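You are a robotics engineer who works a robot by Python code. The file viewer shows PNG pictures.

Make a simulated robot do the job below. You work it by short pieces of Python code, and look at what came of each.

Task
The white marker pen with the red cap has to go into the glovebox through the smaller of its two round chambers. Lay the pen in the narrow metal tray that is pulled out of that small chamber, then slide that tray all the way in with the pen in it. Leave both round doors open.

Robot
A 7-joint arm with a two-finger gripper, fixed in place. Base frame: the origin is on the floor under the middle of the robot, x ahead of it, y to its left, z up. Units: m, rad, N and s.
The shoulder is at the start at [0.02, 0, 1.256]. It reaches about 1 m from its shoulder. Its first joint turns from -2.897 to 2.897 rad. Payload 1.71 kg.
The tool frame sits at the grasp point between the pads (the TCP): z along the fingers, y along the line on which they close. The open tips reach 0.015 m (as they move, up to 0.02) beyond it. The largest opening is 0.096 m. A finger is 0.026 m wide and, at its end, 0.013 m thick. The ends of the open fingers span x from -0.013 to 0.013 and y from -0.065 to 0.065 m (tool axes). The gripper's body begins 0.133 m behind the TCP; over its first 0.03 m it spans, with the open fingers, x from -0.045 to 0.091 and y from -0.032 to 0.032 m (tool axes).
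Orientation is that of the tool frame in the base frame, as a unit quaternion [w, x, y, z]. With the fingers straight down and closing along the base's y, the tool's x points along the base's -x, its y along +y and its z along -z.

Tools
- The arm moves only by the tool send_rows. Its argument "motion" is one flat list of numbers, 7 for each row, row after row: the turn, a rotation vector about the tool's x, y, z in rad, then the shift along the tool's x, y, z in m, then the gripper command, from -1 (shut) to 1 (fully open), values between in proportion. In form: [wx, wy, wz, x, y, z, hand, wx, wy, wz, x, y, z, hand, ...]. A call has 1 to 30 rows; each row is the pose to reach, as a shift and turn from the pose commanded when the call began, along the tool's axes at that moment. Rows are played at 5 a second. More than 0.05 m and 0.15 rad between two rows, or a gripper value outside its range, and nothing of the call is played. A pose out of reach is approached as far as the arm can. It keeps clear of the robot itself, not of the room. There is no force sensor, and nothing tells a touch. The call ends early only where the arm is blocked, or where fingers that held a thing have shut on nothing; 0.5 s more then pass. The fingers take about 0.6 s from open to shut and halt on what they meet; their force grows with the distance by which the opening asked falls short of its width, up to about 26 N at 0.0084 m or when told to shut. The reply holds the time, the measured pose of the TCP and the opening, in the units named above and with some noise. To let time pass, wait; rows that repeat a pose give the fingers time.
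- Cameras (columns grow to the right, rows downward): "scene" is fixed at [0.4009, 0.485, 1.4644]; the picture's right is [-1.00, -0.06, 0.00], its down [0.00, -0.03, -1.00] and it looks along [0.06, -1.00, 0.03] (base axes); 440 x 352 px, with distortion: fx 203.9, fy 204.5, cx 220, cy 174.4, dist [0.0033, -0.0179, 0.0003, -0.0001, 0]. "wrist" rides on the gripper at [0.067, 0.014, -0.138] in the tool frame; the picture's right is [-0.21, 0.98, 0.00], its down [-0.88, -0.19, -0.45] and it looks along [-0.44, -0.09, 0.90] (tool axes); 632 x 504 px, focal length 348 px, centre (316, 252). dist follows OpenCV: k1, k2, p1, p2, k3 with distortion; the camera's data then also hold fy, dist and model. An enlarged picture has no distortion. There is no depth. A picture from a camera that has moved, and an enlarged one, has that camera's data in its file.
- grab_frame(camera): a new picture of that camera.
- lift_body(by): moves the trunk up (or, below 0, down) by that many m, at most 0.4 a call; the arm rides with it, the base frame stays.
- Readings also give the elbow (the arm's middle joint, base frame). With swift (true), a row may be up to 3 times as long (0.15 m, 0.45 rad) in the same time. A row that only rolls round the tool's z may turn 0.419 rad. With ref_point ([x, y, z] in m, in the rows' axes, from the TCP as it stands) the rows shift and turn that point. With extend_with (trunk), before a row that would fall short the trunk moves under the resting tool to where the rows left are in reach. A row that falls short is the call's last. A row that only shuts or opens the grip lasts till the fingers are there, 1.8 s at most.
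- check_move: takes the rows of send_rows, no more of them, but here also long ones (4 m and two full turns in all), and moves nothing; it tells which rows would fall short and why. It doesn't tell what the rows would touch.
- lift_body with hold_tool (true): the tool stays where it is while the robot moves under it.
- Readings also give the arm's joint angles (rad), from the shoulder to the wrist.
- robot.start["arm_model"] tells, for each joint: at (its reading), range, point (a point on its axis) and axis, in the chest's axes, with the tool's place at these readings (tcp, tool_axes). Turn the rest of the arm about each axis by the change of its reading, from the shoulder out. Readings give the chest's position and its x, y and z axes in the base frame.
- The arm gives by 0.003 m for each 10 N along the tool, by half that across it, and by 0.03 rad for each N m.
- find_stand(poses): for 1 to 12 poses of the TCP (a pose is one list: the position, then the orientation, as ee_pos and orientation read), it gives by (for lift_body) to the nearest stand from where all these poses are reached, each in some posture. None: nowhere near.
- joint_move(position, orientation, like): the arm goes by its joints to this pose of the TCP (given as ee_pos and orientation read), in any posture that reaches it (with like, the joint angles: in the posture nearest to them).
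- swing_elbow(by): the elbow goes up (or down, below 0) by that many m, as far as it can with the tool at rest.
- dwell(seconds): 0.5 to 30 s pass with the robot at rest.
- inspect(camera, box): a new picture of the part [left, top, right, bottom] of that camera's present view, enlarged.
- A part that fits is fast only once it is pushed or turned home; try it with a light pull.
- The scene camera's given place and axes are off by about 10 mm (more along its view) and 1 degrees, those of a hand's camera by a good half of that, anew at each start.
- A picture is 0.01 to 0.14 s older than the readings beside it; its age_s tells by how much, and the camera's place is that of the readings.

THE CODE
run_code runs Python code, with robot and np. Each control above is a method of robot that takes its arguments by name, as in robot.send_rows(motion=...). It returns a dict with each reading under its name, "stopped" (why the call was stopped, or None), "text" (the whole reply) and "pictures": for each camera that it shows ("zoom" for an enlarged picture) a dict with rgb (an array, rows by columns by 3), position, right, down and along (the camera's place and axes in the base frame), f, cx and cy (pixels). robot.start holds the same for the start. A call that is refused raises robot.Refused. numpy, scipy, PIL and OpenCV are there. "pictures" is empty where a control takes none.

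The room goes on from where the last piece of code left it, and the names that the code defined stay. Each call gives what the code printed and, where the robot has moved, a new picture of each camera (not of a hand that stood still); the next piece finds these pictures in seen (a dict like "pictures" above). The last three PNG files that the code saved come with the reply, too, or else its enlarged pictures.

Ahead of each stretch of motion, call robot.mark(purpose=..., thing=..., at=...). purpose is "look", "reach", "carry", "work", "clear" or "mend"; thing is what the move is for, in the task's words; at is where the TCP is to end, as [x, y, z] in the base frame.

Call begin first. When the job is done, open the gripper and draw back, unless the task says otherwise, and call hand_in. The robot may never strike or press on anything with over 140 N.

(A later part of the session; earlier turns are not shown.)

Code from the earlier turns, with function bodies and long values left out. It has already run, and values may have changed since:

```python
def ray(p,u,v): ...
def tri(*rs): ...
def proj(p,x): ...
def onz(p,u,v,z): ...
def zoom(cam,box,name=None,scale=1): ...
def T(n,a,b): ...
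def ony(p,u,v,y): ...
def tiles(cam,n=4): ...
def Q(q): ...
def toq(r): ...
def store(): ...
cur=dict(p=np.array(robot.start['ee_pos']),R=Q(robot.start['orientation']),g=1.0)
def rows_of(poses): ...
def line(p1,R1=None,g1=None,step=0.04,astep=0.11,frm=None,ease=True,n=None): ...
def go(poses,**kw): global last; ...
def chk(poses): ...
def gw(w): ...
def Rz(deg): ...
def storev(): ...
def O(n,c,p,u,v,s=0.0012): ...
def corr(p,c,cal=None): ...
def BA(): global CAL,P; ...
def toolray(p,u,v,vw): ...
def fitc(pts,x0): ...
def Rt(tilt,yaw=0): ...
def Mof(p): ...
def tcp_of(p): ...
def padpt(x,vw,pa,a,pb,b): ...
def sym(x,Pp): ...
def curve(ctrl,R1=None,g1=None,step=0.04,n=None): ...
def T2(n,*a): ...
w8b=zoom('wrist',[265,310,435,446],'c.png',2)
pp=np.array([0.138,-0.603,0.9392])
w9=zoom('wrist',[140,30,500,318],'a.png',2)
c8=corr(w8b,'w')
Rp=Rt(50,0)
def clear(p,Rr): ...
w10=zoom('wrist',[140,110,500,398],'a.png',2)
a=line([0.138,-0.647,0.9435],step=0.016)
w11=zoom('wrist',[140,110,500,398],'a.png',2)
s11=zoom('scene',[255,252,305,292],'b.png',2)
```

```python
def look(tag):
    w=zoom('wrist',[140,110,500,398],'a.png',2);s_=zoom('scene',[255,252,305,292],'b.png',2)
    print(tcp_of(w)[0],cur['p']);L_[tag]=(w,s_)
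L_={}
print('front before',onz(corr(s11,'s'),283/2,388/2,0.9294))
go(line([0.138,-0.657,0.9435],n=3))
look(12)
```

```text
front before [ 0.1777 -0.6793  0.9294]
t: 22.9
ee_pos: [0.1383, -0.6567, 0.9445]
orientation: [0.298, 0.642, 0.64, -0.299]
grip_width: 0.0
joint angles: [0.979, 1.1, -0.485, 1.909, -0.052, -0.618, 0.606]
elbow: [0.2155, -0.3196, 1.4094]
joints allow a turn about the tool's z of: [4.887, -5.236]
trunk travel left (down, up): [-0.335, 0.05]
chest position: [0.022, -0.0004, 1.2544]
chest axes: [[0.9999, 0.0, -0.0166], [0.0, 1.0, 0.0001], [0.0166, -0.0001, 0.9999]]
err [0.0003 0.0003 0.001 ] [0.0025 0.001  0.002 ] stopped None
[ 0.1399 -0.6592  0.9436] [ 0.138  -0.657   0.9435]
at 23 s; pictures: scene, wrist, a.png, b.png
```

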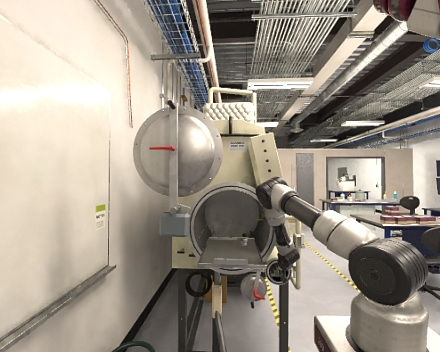

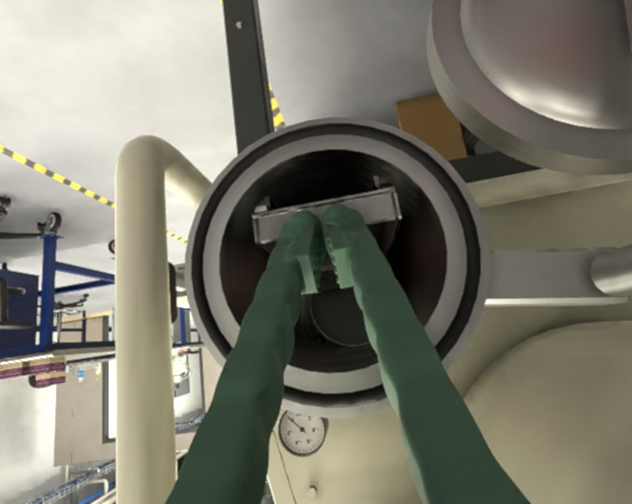

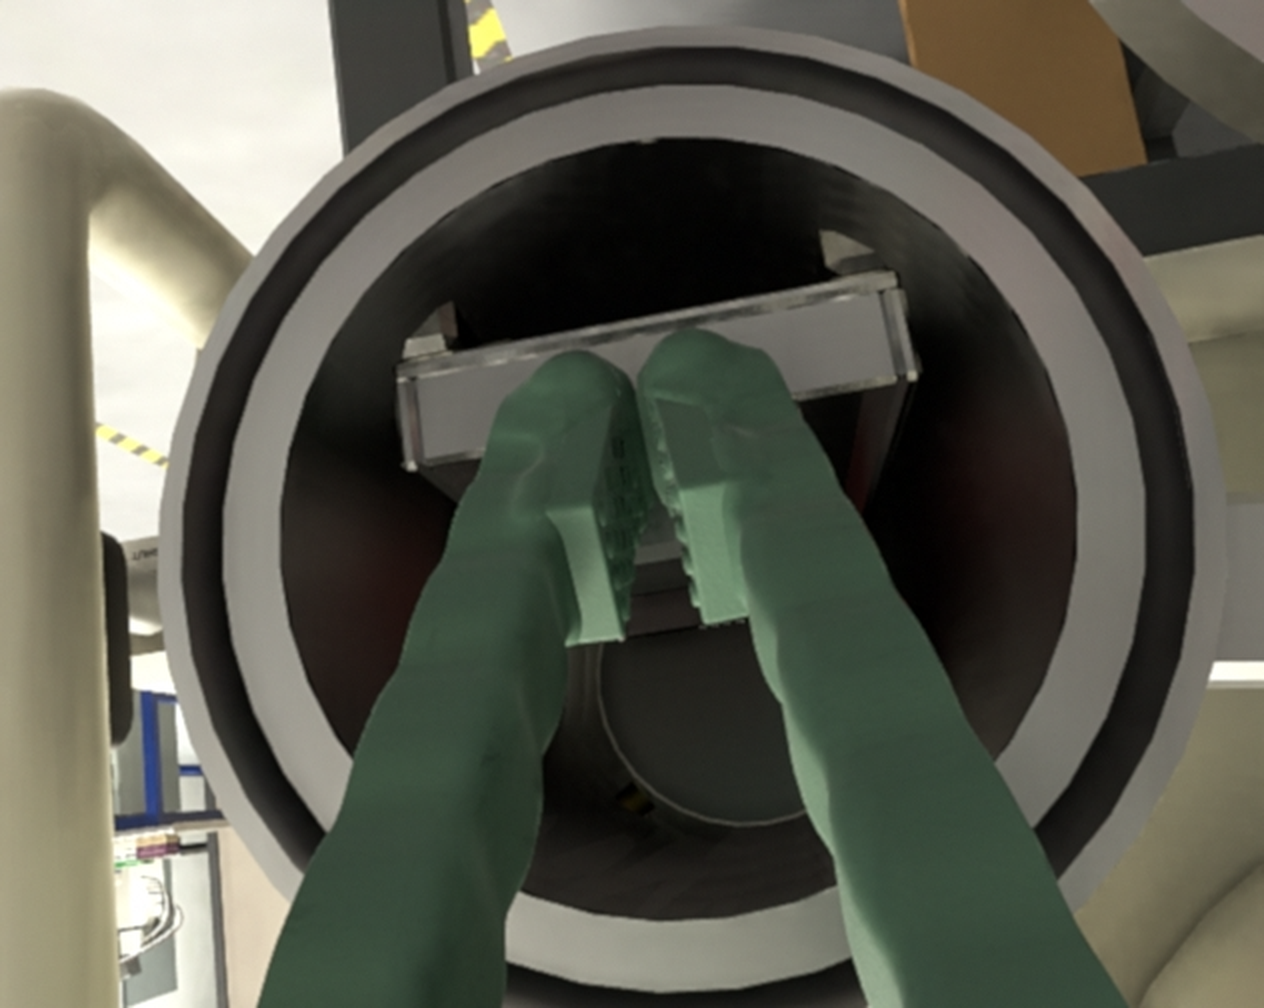

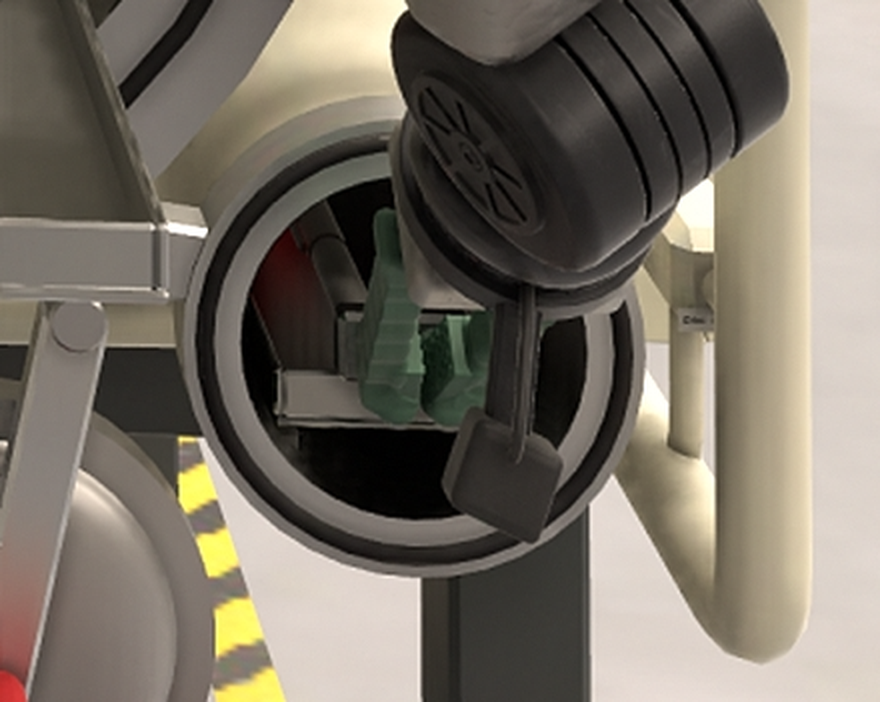

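```python
import cv2
def shift(a,b,box):
    ga=cv2.cvtColor(a['rgb'],cv2.COLOR_RGB2GRAY);gb=cv2.cvtColor(b['rgb'],cv2.COLOR_RGB2GRAY)
    ga=cv2.resize(ga,None,fx=4,fy=4,interpolation=cv2.INTER_CUBIC);gb=cv2.resize(gb,None,fx=4,fy=4,interpolation=cv2.INTER_CUBIC)
    l,t,r_,b_=[2*v for v in box];m=cv2.matchTemplate(gb[t-120:b_+40,l-60:r_+40],ga[t:b_,l:r_],cv2.TM_CCOEFF_NORMED)
    _,sc,_,loc=cv2.minMaxLoc(m);return np.array([loc[0]-60,loc[1]-120])/2,sc
def front(s_):
    d,sc=shift(s11,s_,(276,378,340,446));return onz(corr(s11,'s'),(283+d[0])/2,(388+d[1])/2,0.9294),d,sc
print(front(L_[12][1]))
go(line([0.138,-0.664,0.9435],n=3))
look(13);print(front(L_[13][1]))
```

```text
(array([ 0.1772, -0.6907,  0.9294]), array([ -5., -16.]), 0.915276825428009)
t: 23.7
ee_pos: [0.1407, -0.6611, 0.9456]
orientation: [0.298, 0.642, 0.64, -0.299]
grip_width: 0.0
joint angles: [0.983, 1.101, -0.485, 1.897, -0.052, -0.607, 0.606]
elbow: [0.2112, -0.3197, 1.4072]
joints allow a turn about the tool's z of: [4.887, -5.236]
trunk travel left (down, up): [-0.335, 0.05]
chest position: [0.0218, 0.0003, 1.2544]
chest axes: [[0.9999, 0.0, -0.0164], [0.0, 1.0, -0.0005], [0.0164, 0.0005, 0.9999]]
err [0.0027 0.0029 0.0021] [0.0025 0.001  0.002 ] stopped None
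[ 0.1405 -0.6624  0.943 ] [ 0.138  -0.664   0.9435]
(array([ 0.1771, -0.694 ,  0.9294]), array([ -6.5, -20.5]), 0.8961259722709656)
at 24 s; pictures: scene, wrist, a.png, b.png
```

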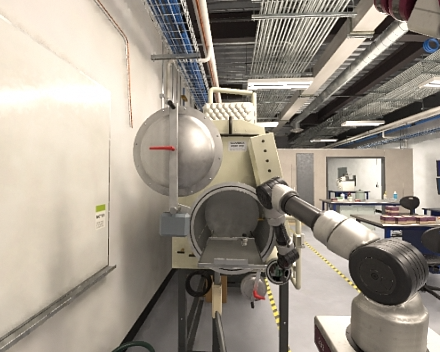

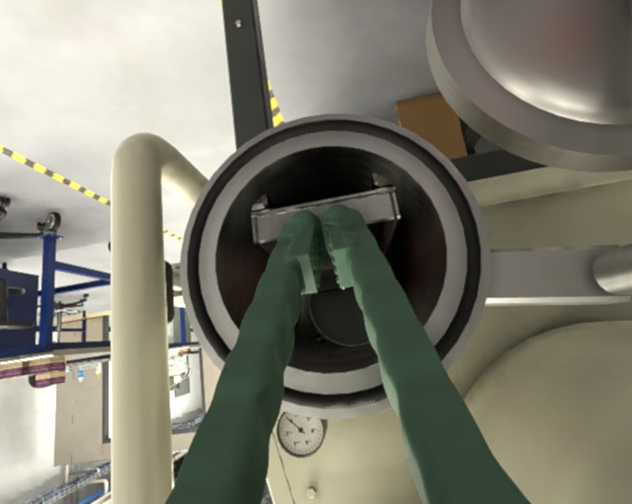

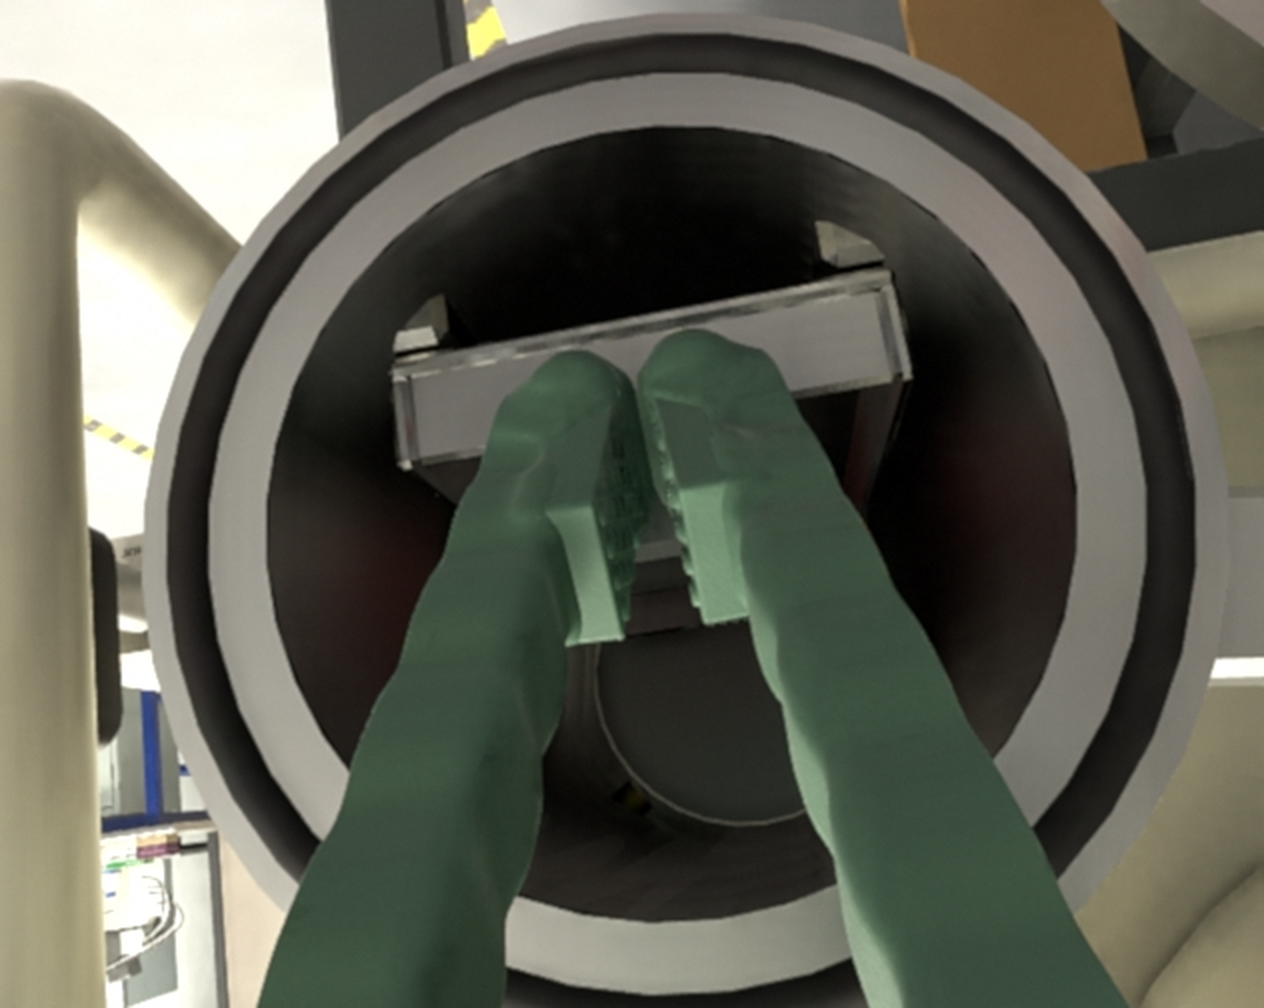

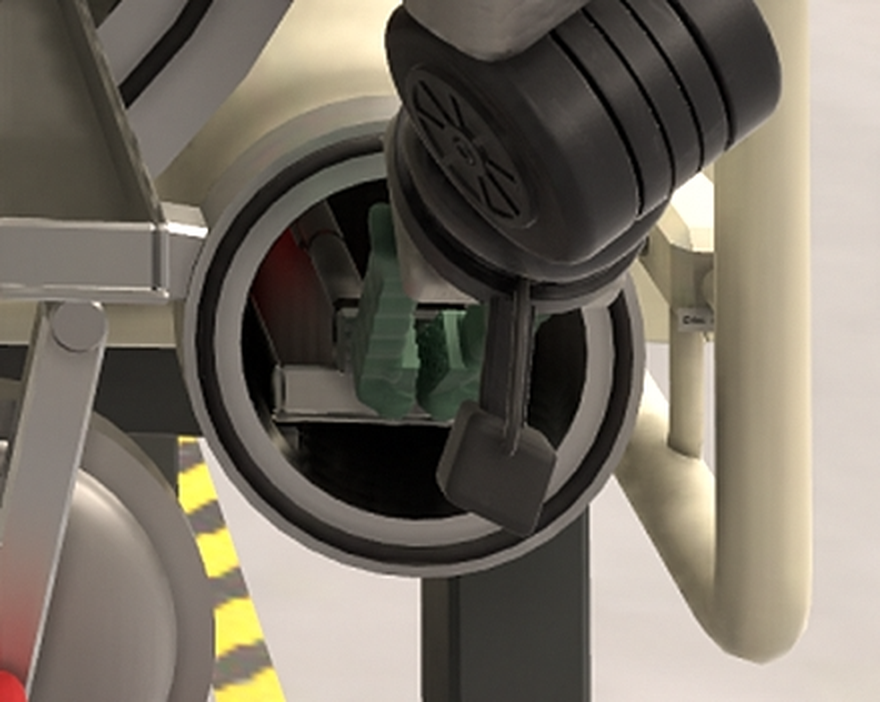

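```python
go(line([0.138,-0.667,0.9435],n=1))
look(14);print(front(L_[14][1]))
```

```text
t: 24.1
ee_pos: [0.1407, -0.6612, 0.9457]
orientation: [0.294, 0.643, 0.641, -0.299]
grip_width: 0.0
joint angles: [0.986, 1.1, -0.482, 1.892, -0.058, -0.6, 0.606]
elbow: [0.2107, -0.3201, 1.4076]
joints allow a turn about the tool's z of: [4.887, -5.236]
trunk travel left (down, up): [-0.335, 0.05]
chest position: [0.0216, 0.0017, 1.2544]
chest axes: [[0.9999, 0.0, -0.0164], [0.0, 1.0, -0.0012], [0.0164, 0.0012, 0.9999]]
err [0.0027 0.0058 0.0022] [ 0.0076  0.0074 -0.0004] stopped None
[ 0.1404 -0.6631  0.9442] [ 0.138  -0.667   0.9435]
(array([ 0.1771, -0.694 ,  0.9294]), array([ -6.5, -20.5]), 0.8957433104515076)
at 24 s; pictures: scene, wrist, a.png, b.png
```

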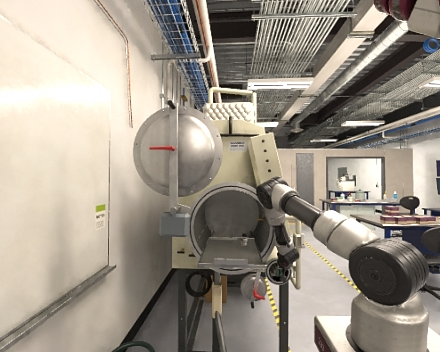

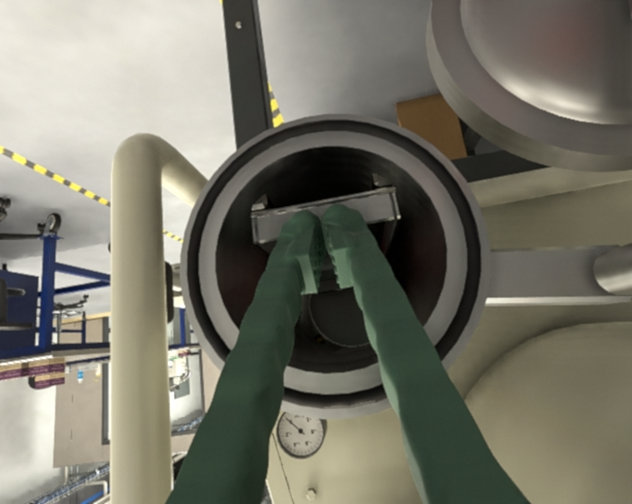

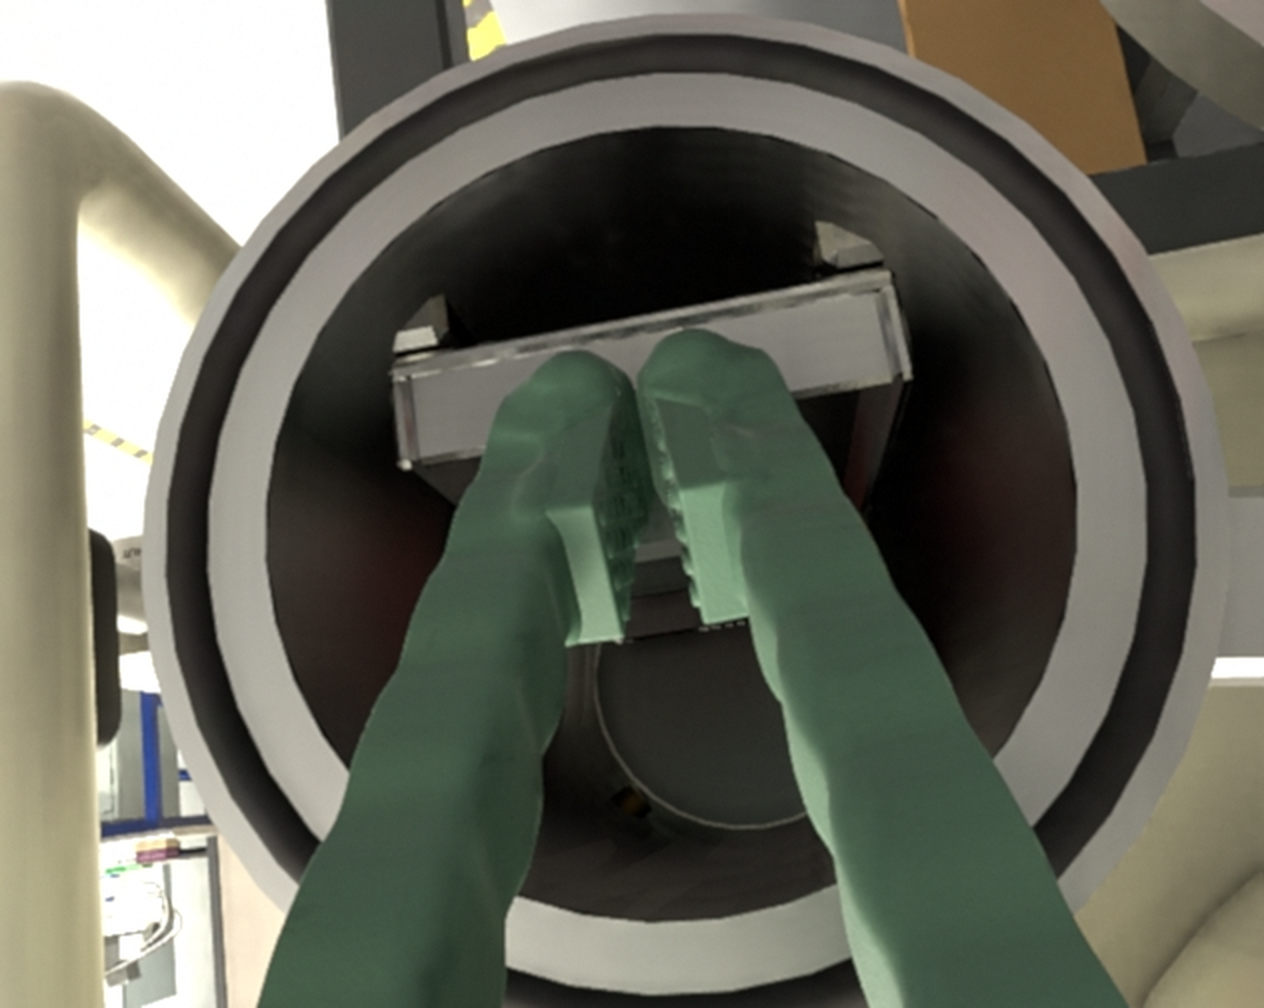

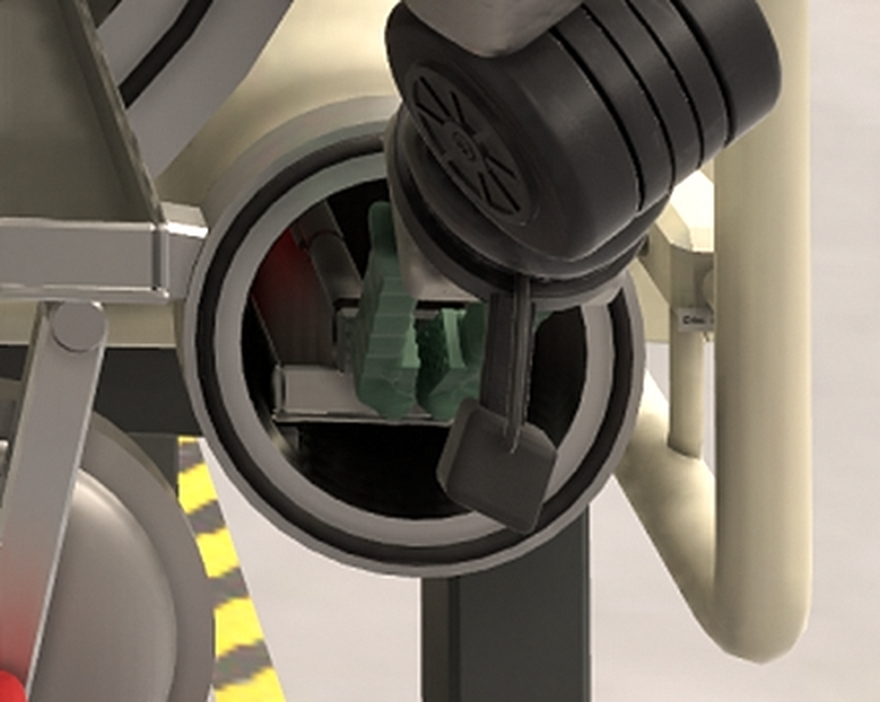

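```python
a=curve([[0.138,-0.61,0.947],[0.125,-0.525,0.99]],Rt(42,0),step=0.03)
a=[(p,Rr,gw(0.096*float(np.clip((p[1]+0.625)/0.085,0,1)))) for p,Rr,g in a]
for p,_,g in a: print(p,round(g,2))
chk(a)
robot.mark(purpose='clear',thing='narrow metal tray of the small chamber',at=[0.125,-0.525,0.99])
go(a)
wf=zoom('wrist',[240,200,430,352],'a.png',2);sf=zoom('scene',[255,252,305,292],'b.png',2);zoom('scene',[140,130,320,320],'c.png',2)
print(front(sf))
```

```text
[ 0.1379 -0.6547  0.9447] -1.0
[ 0.137  -0.6335  0.9484] -1.0
[ 0.1351 -0.6074  0.9555] -0.59
[ 0.1324 -0.5802  0.9651] 0.05
[ 0.1293 -0.5553  0.9755] 0.64
[ 0.1266 -0.5359  0.9846] 1.0
[ 0.125 -0.525  0.99 ] 1.0
every row is in reach
t: 26.0
ee_pos: [0.1257, -0.5243, 0.9908]
orientation: [0.254, 0.659, 0.66, -0.255]
grip_width: 0.0961
joint angles: [0.901, 0.85, -0.504, 2.327, -0.131, -0.672, 0.595]
elbow: [0.2069, -0.2664, 1.4975]
joints allow a turn about the tool's z of: [4.887, -5.236]
trunk travel left (down, up): [-0.335, 0.05]
chest position: [0.0211, -0.0004, 1.2554]
chest axes: [[0.9999, 0.0, -0.0165], [0.0, 1.0, 0.0001], [0.0165, -0.0001, 0.9999]]
err [0.0007 0.0007 0.0008] [ 0.0008 -0.0035 -0.0018] stopped None
(array([ 0.1779, -0.6939,  0.9294]), array([ -9. , -20.5]), 0.8676481246948242)
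at 26 s; pictures: scene, wrist, a.png, b.png, c.png
```

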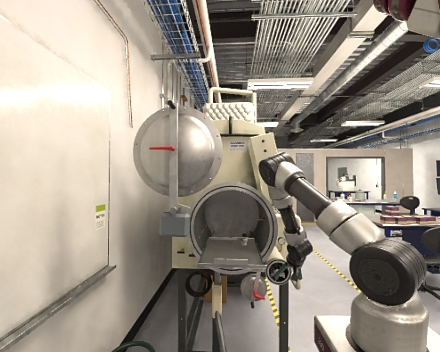

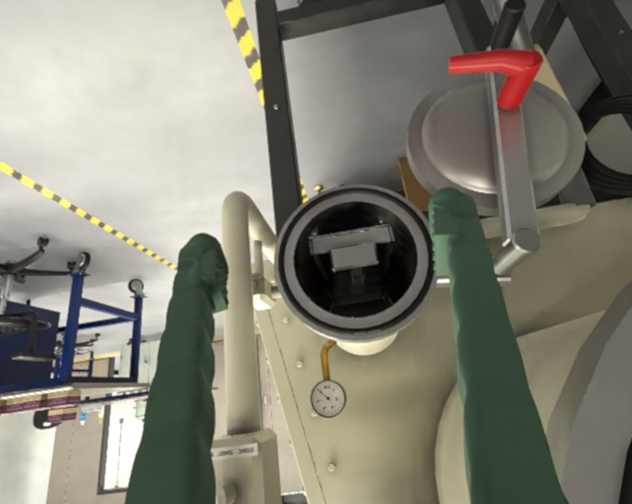

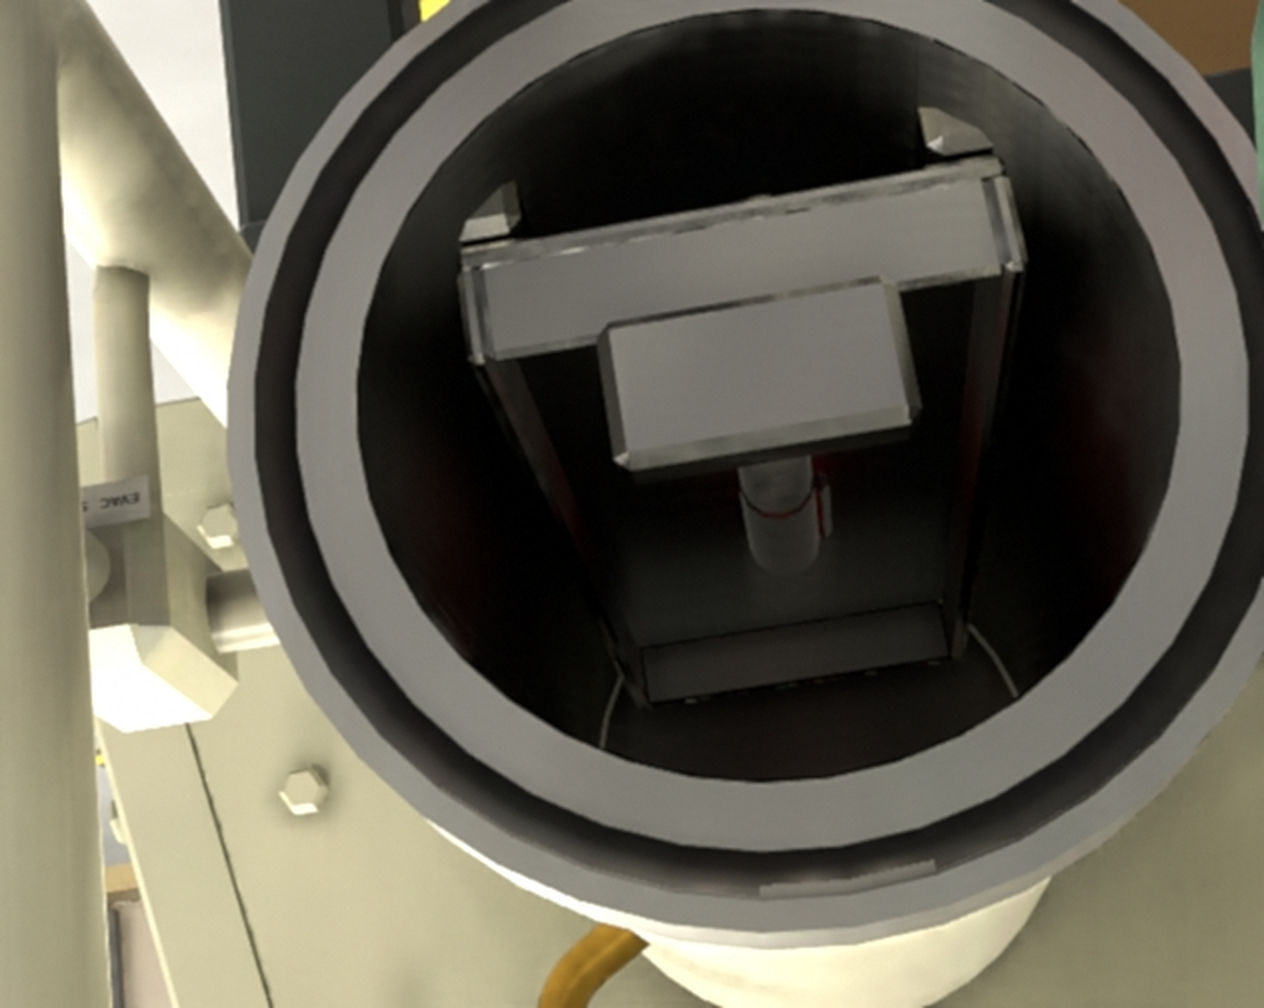

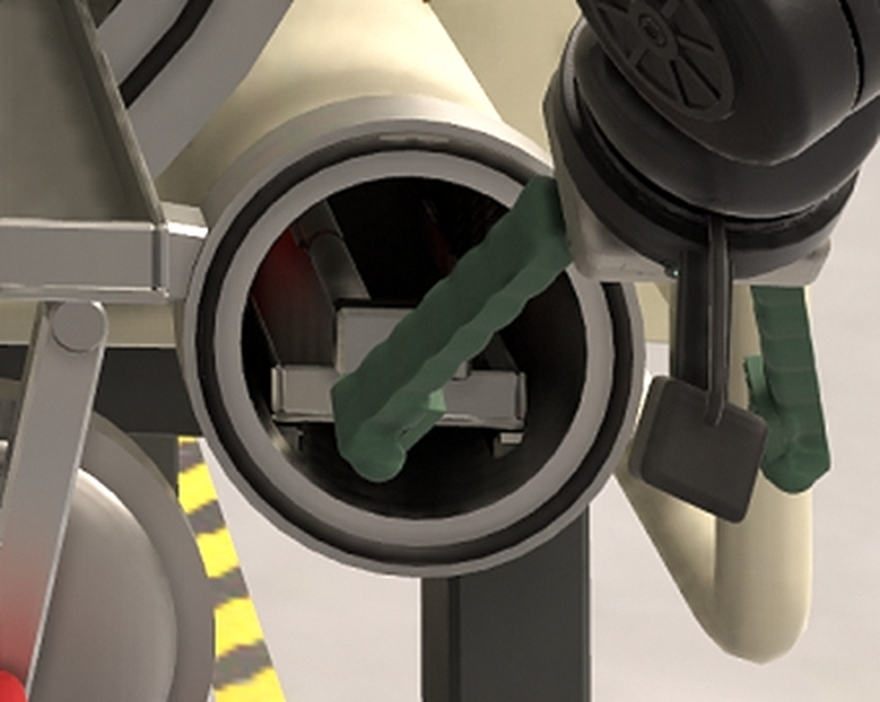

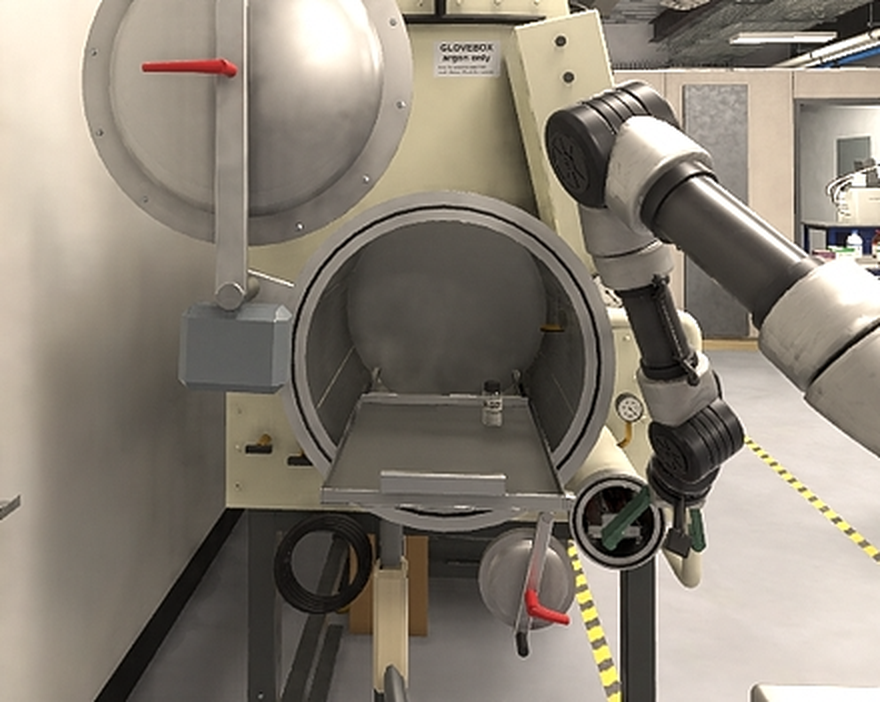

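Request:
hand_in()

```text
Handed in.
```

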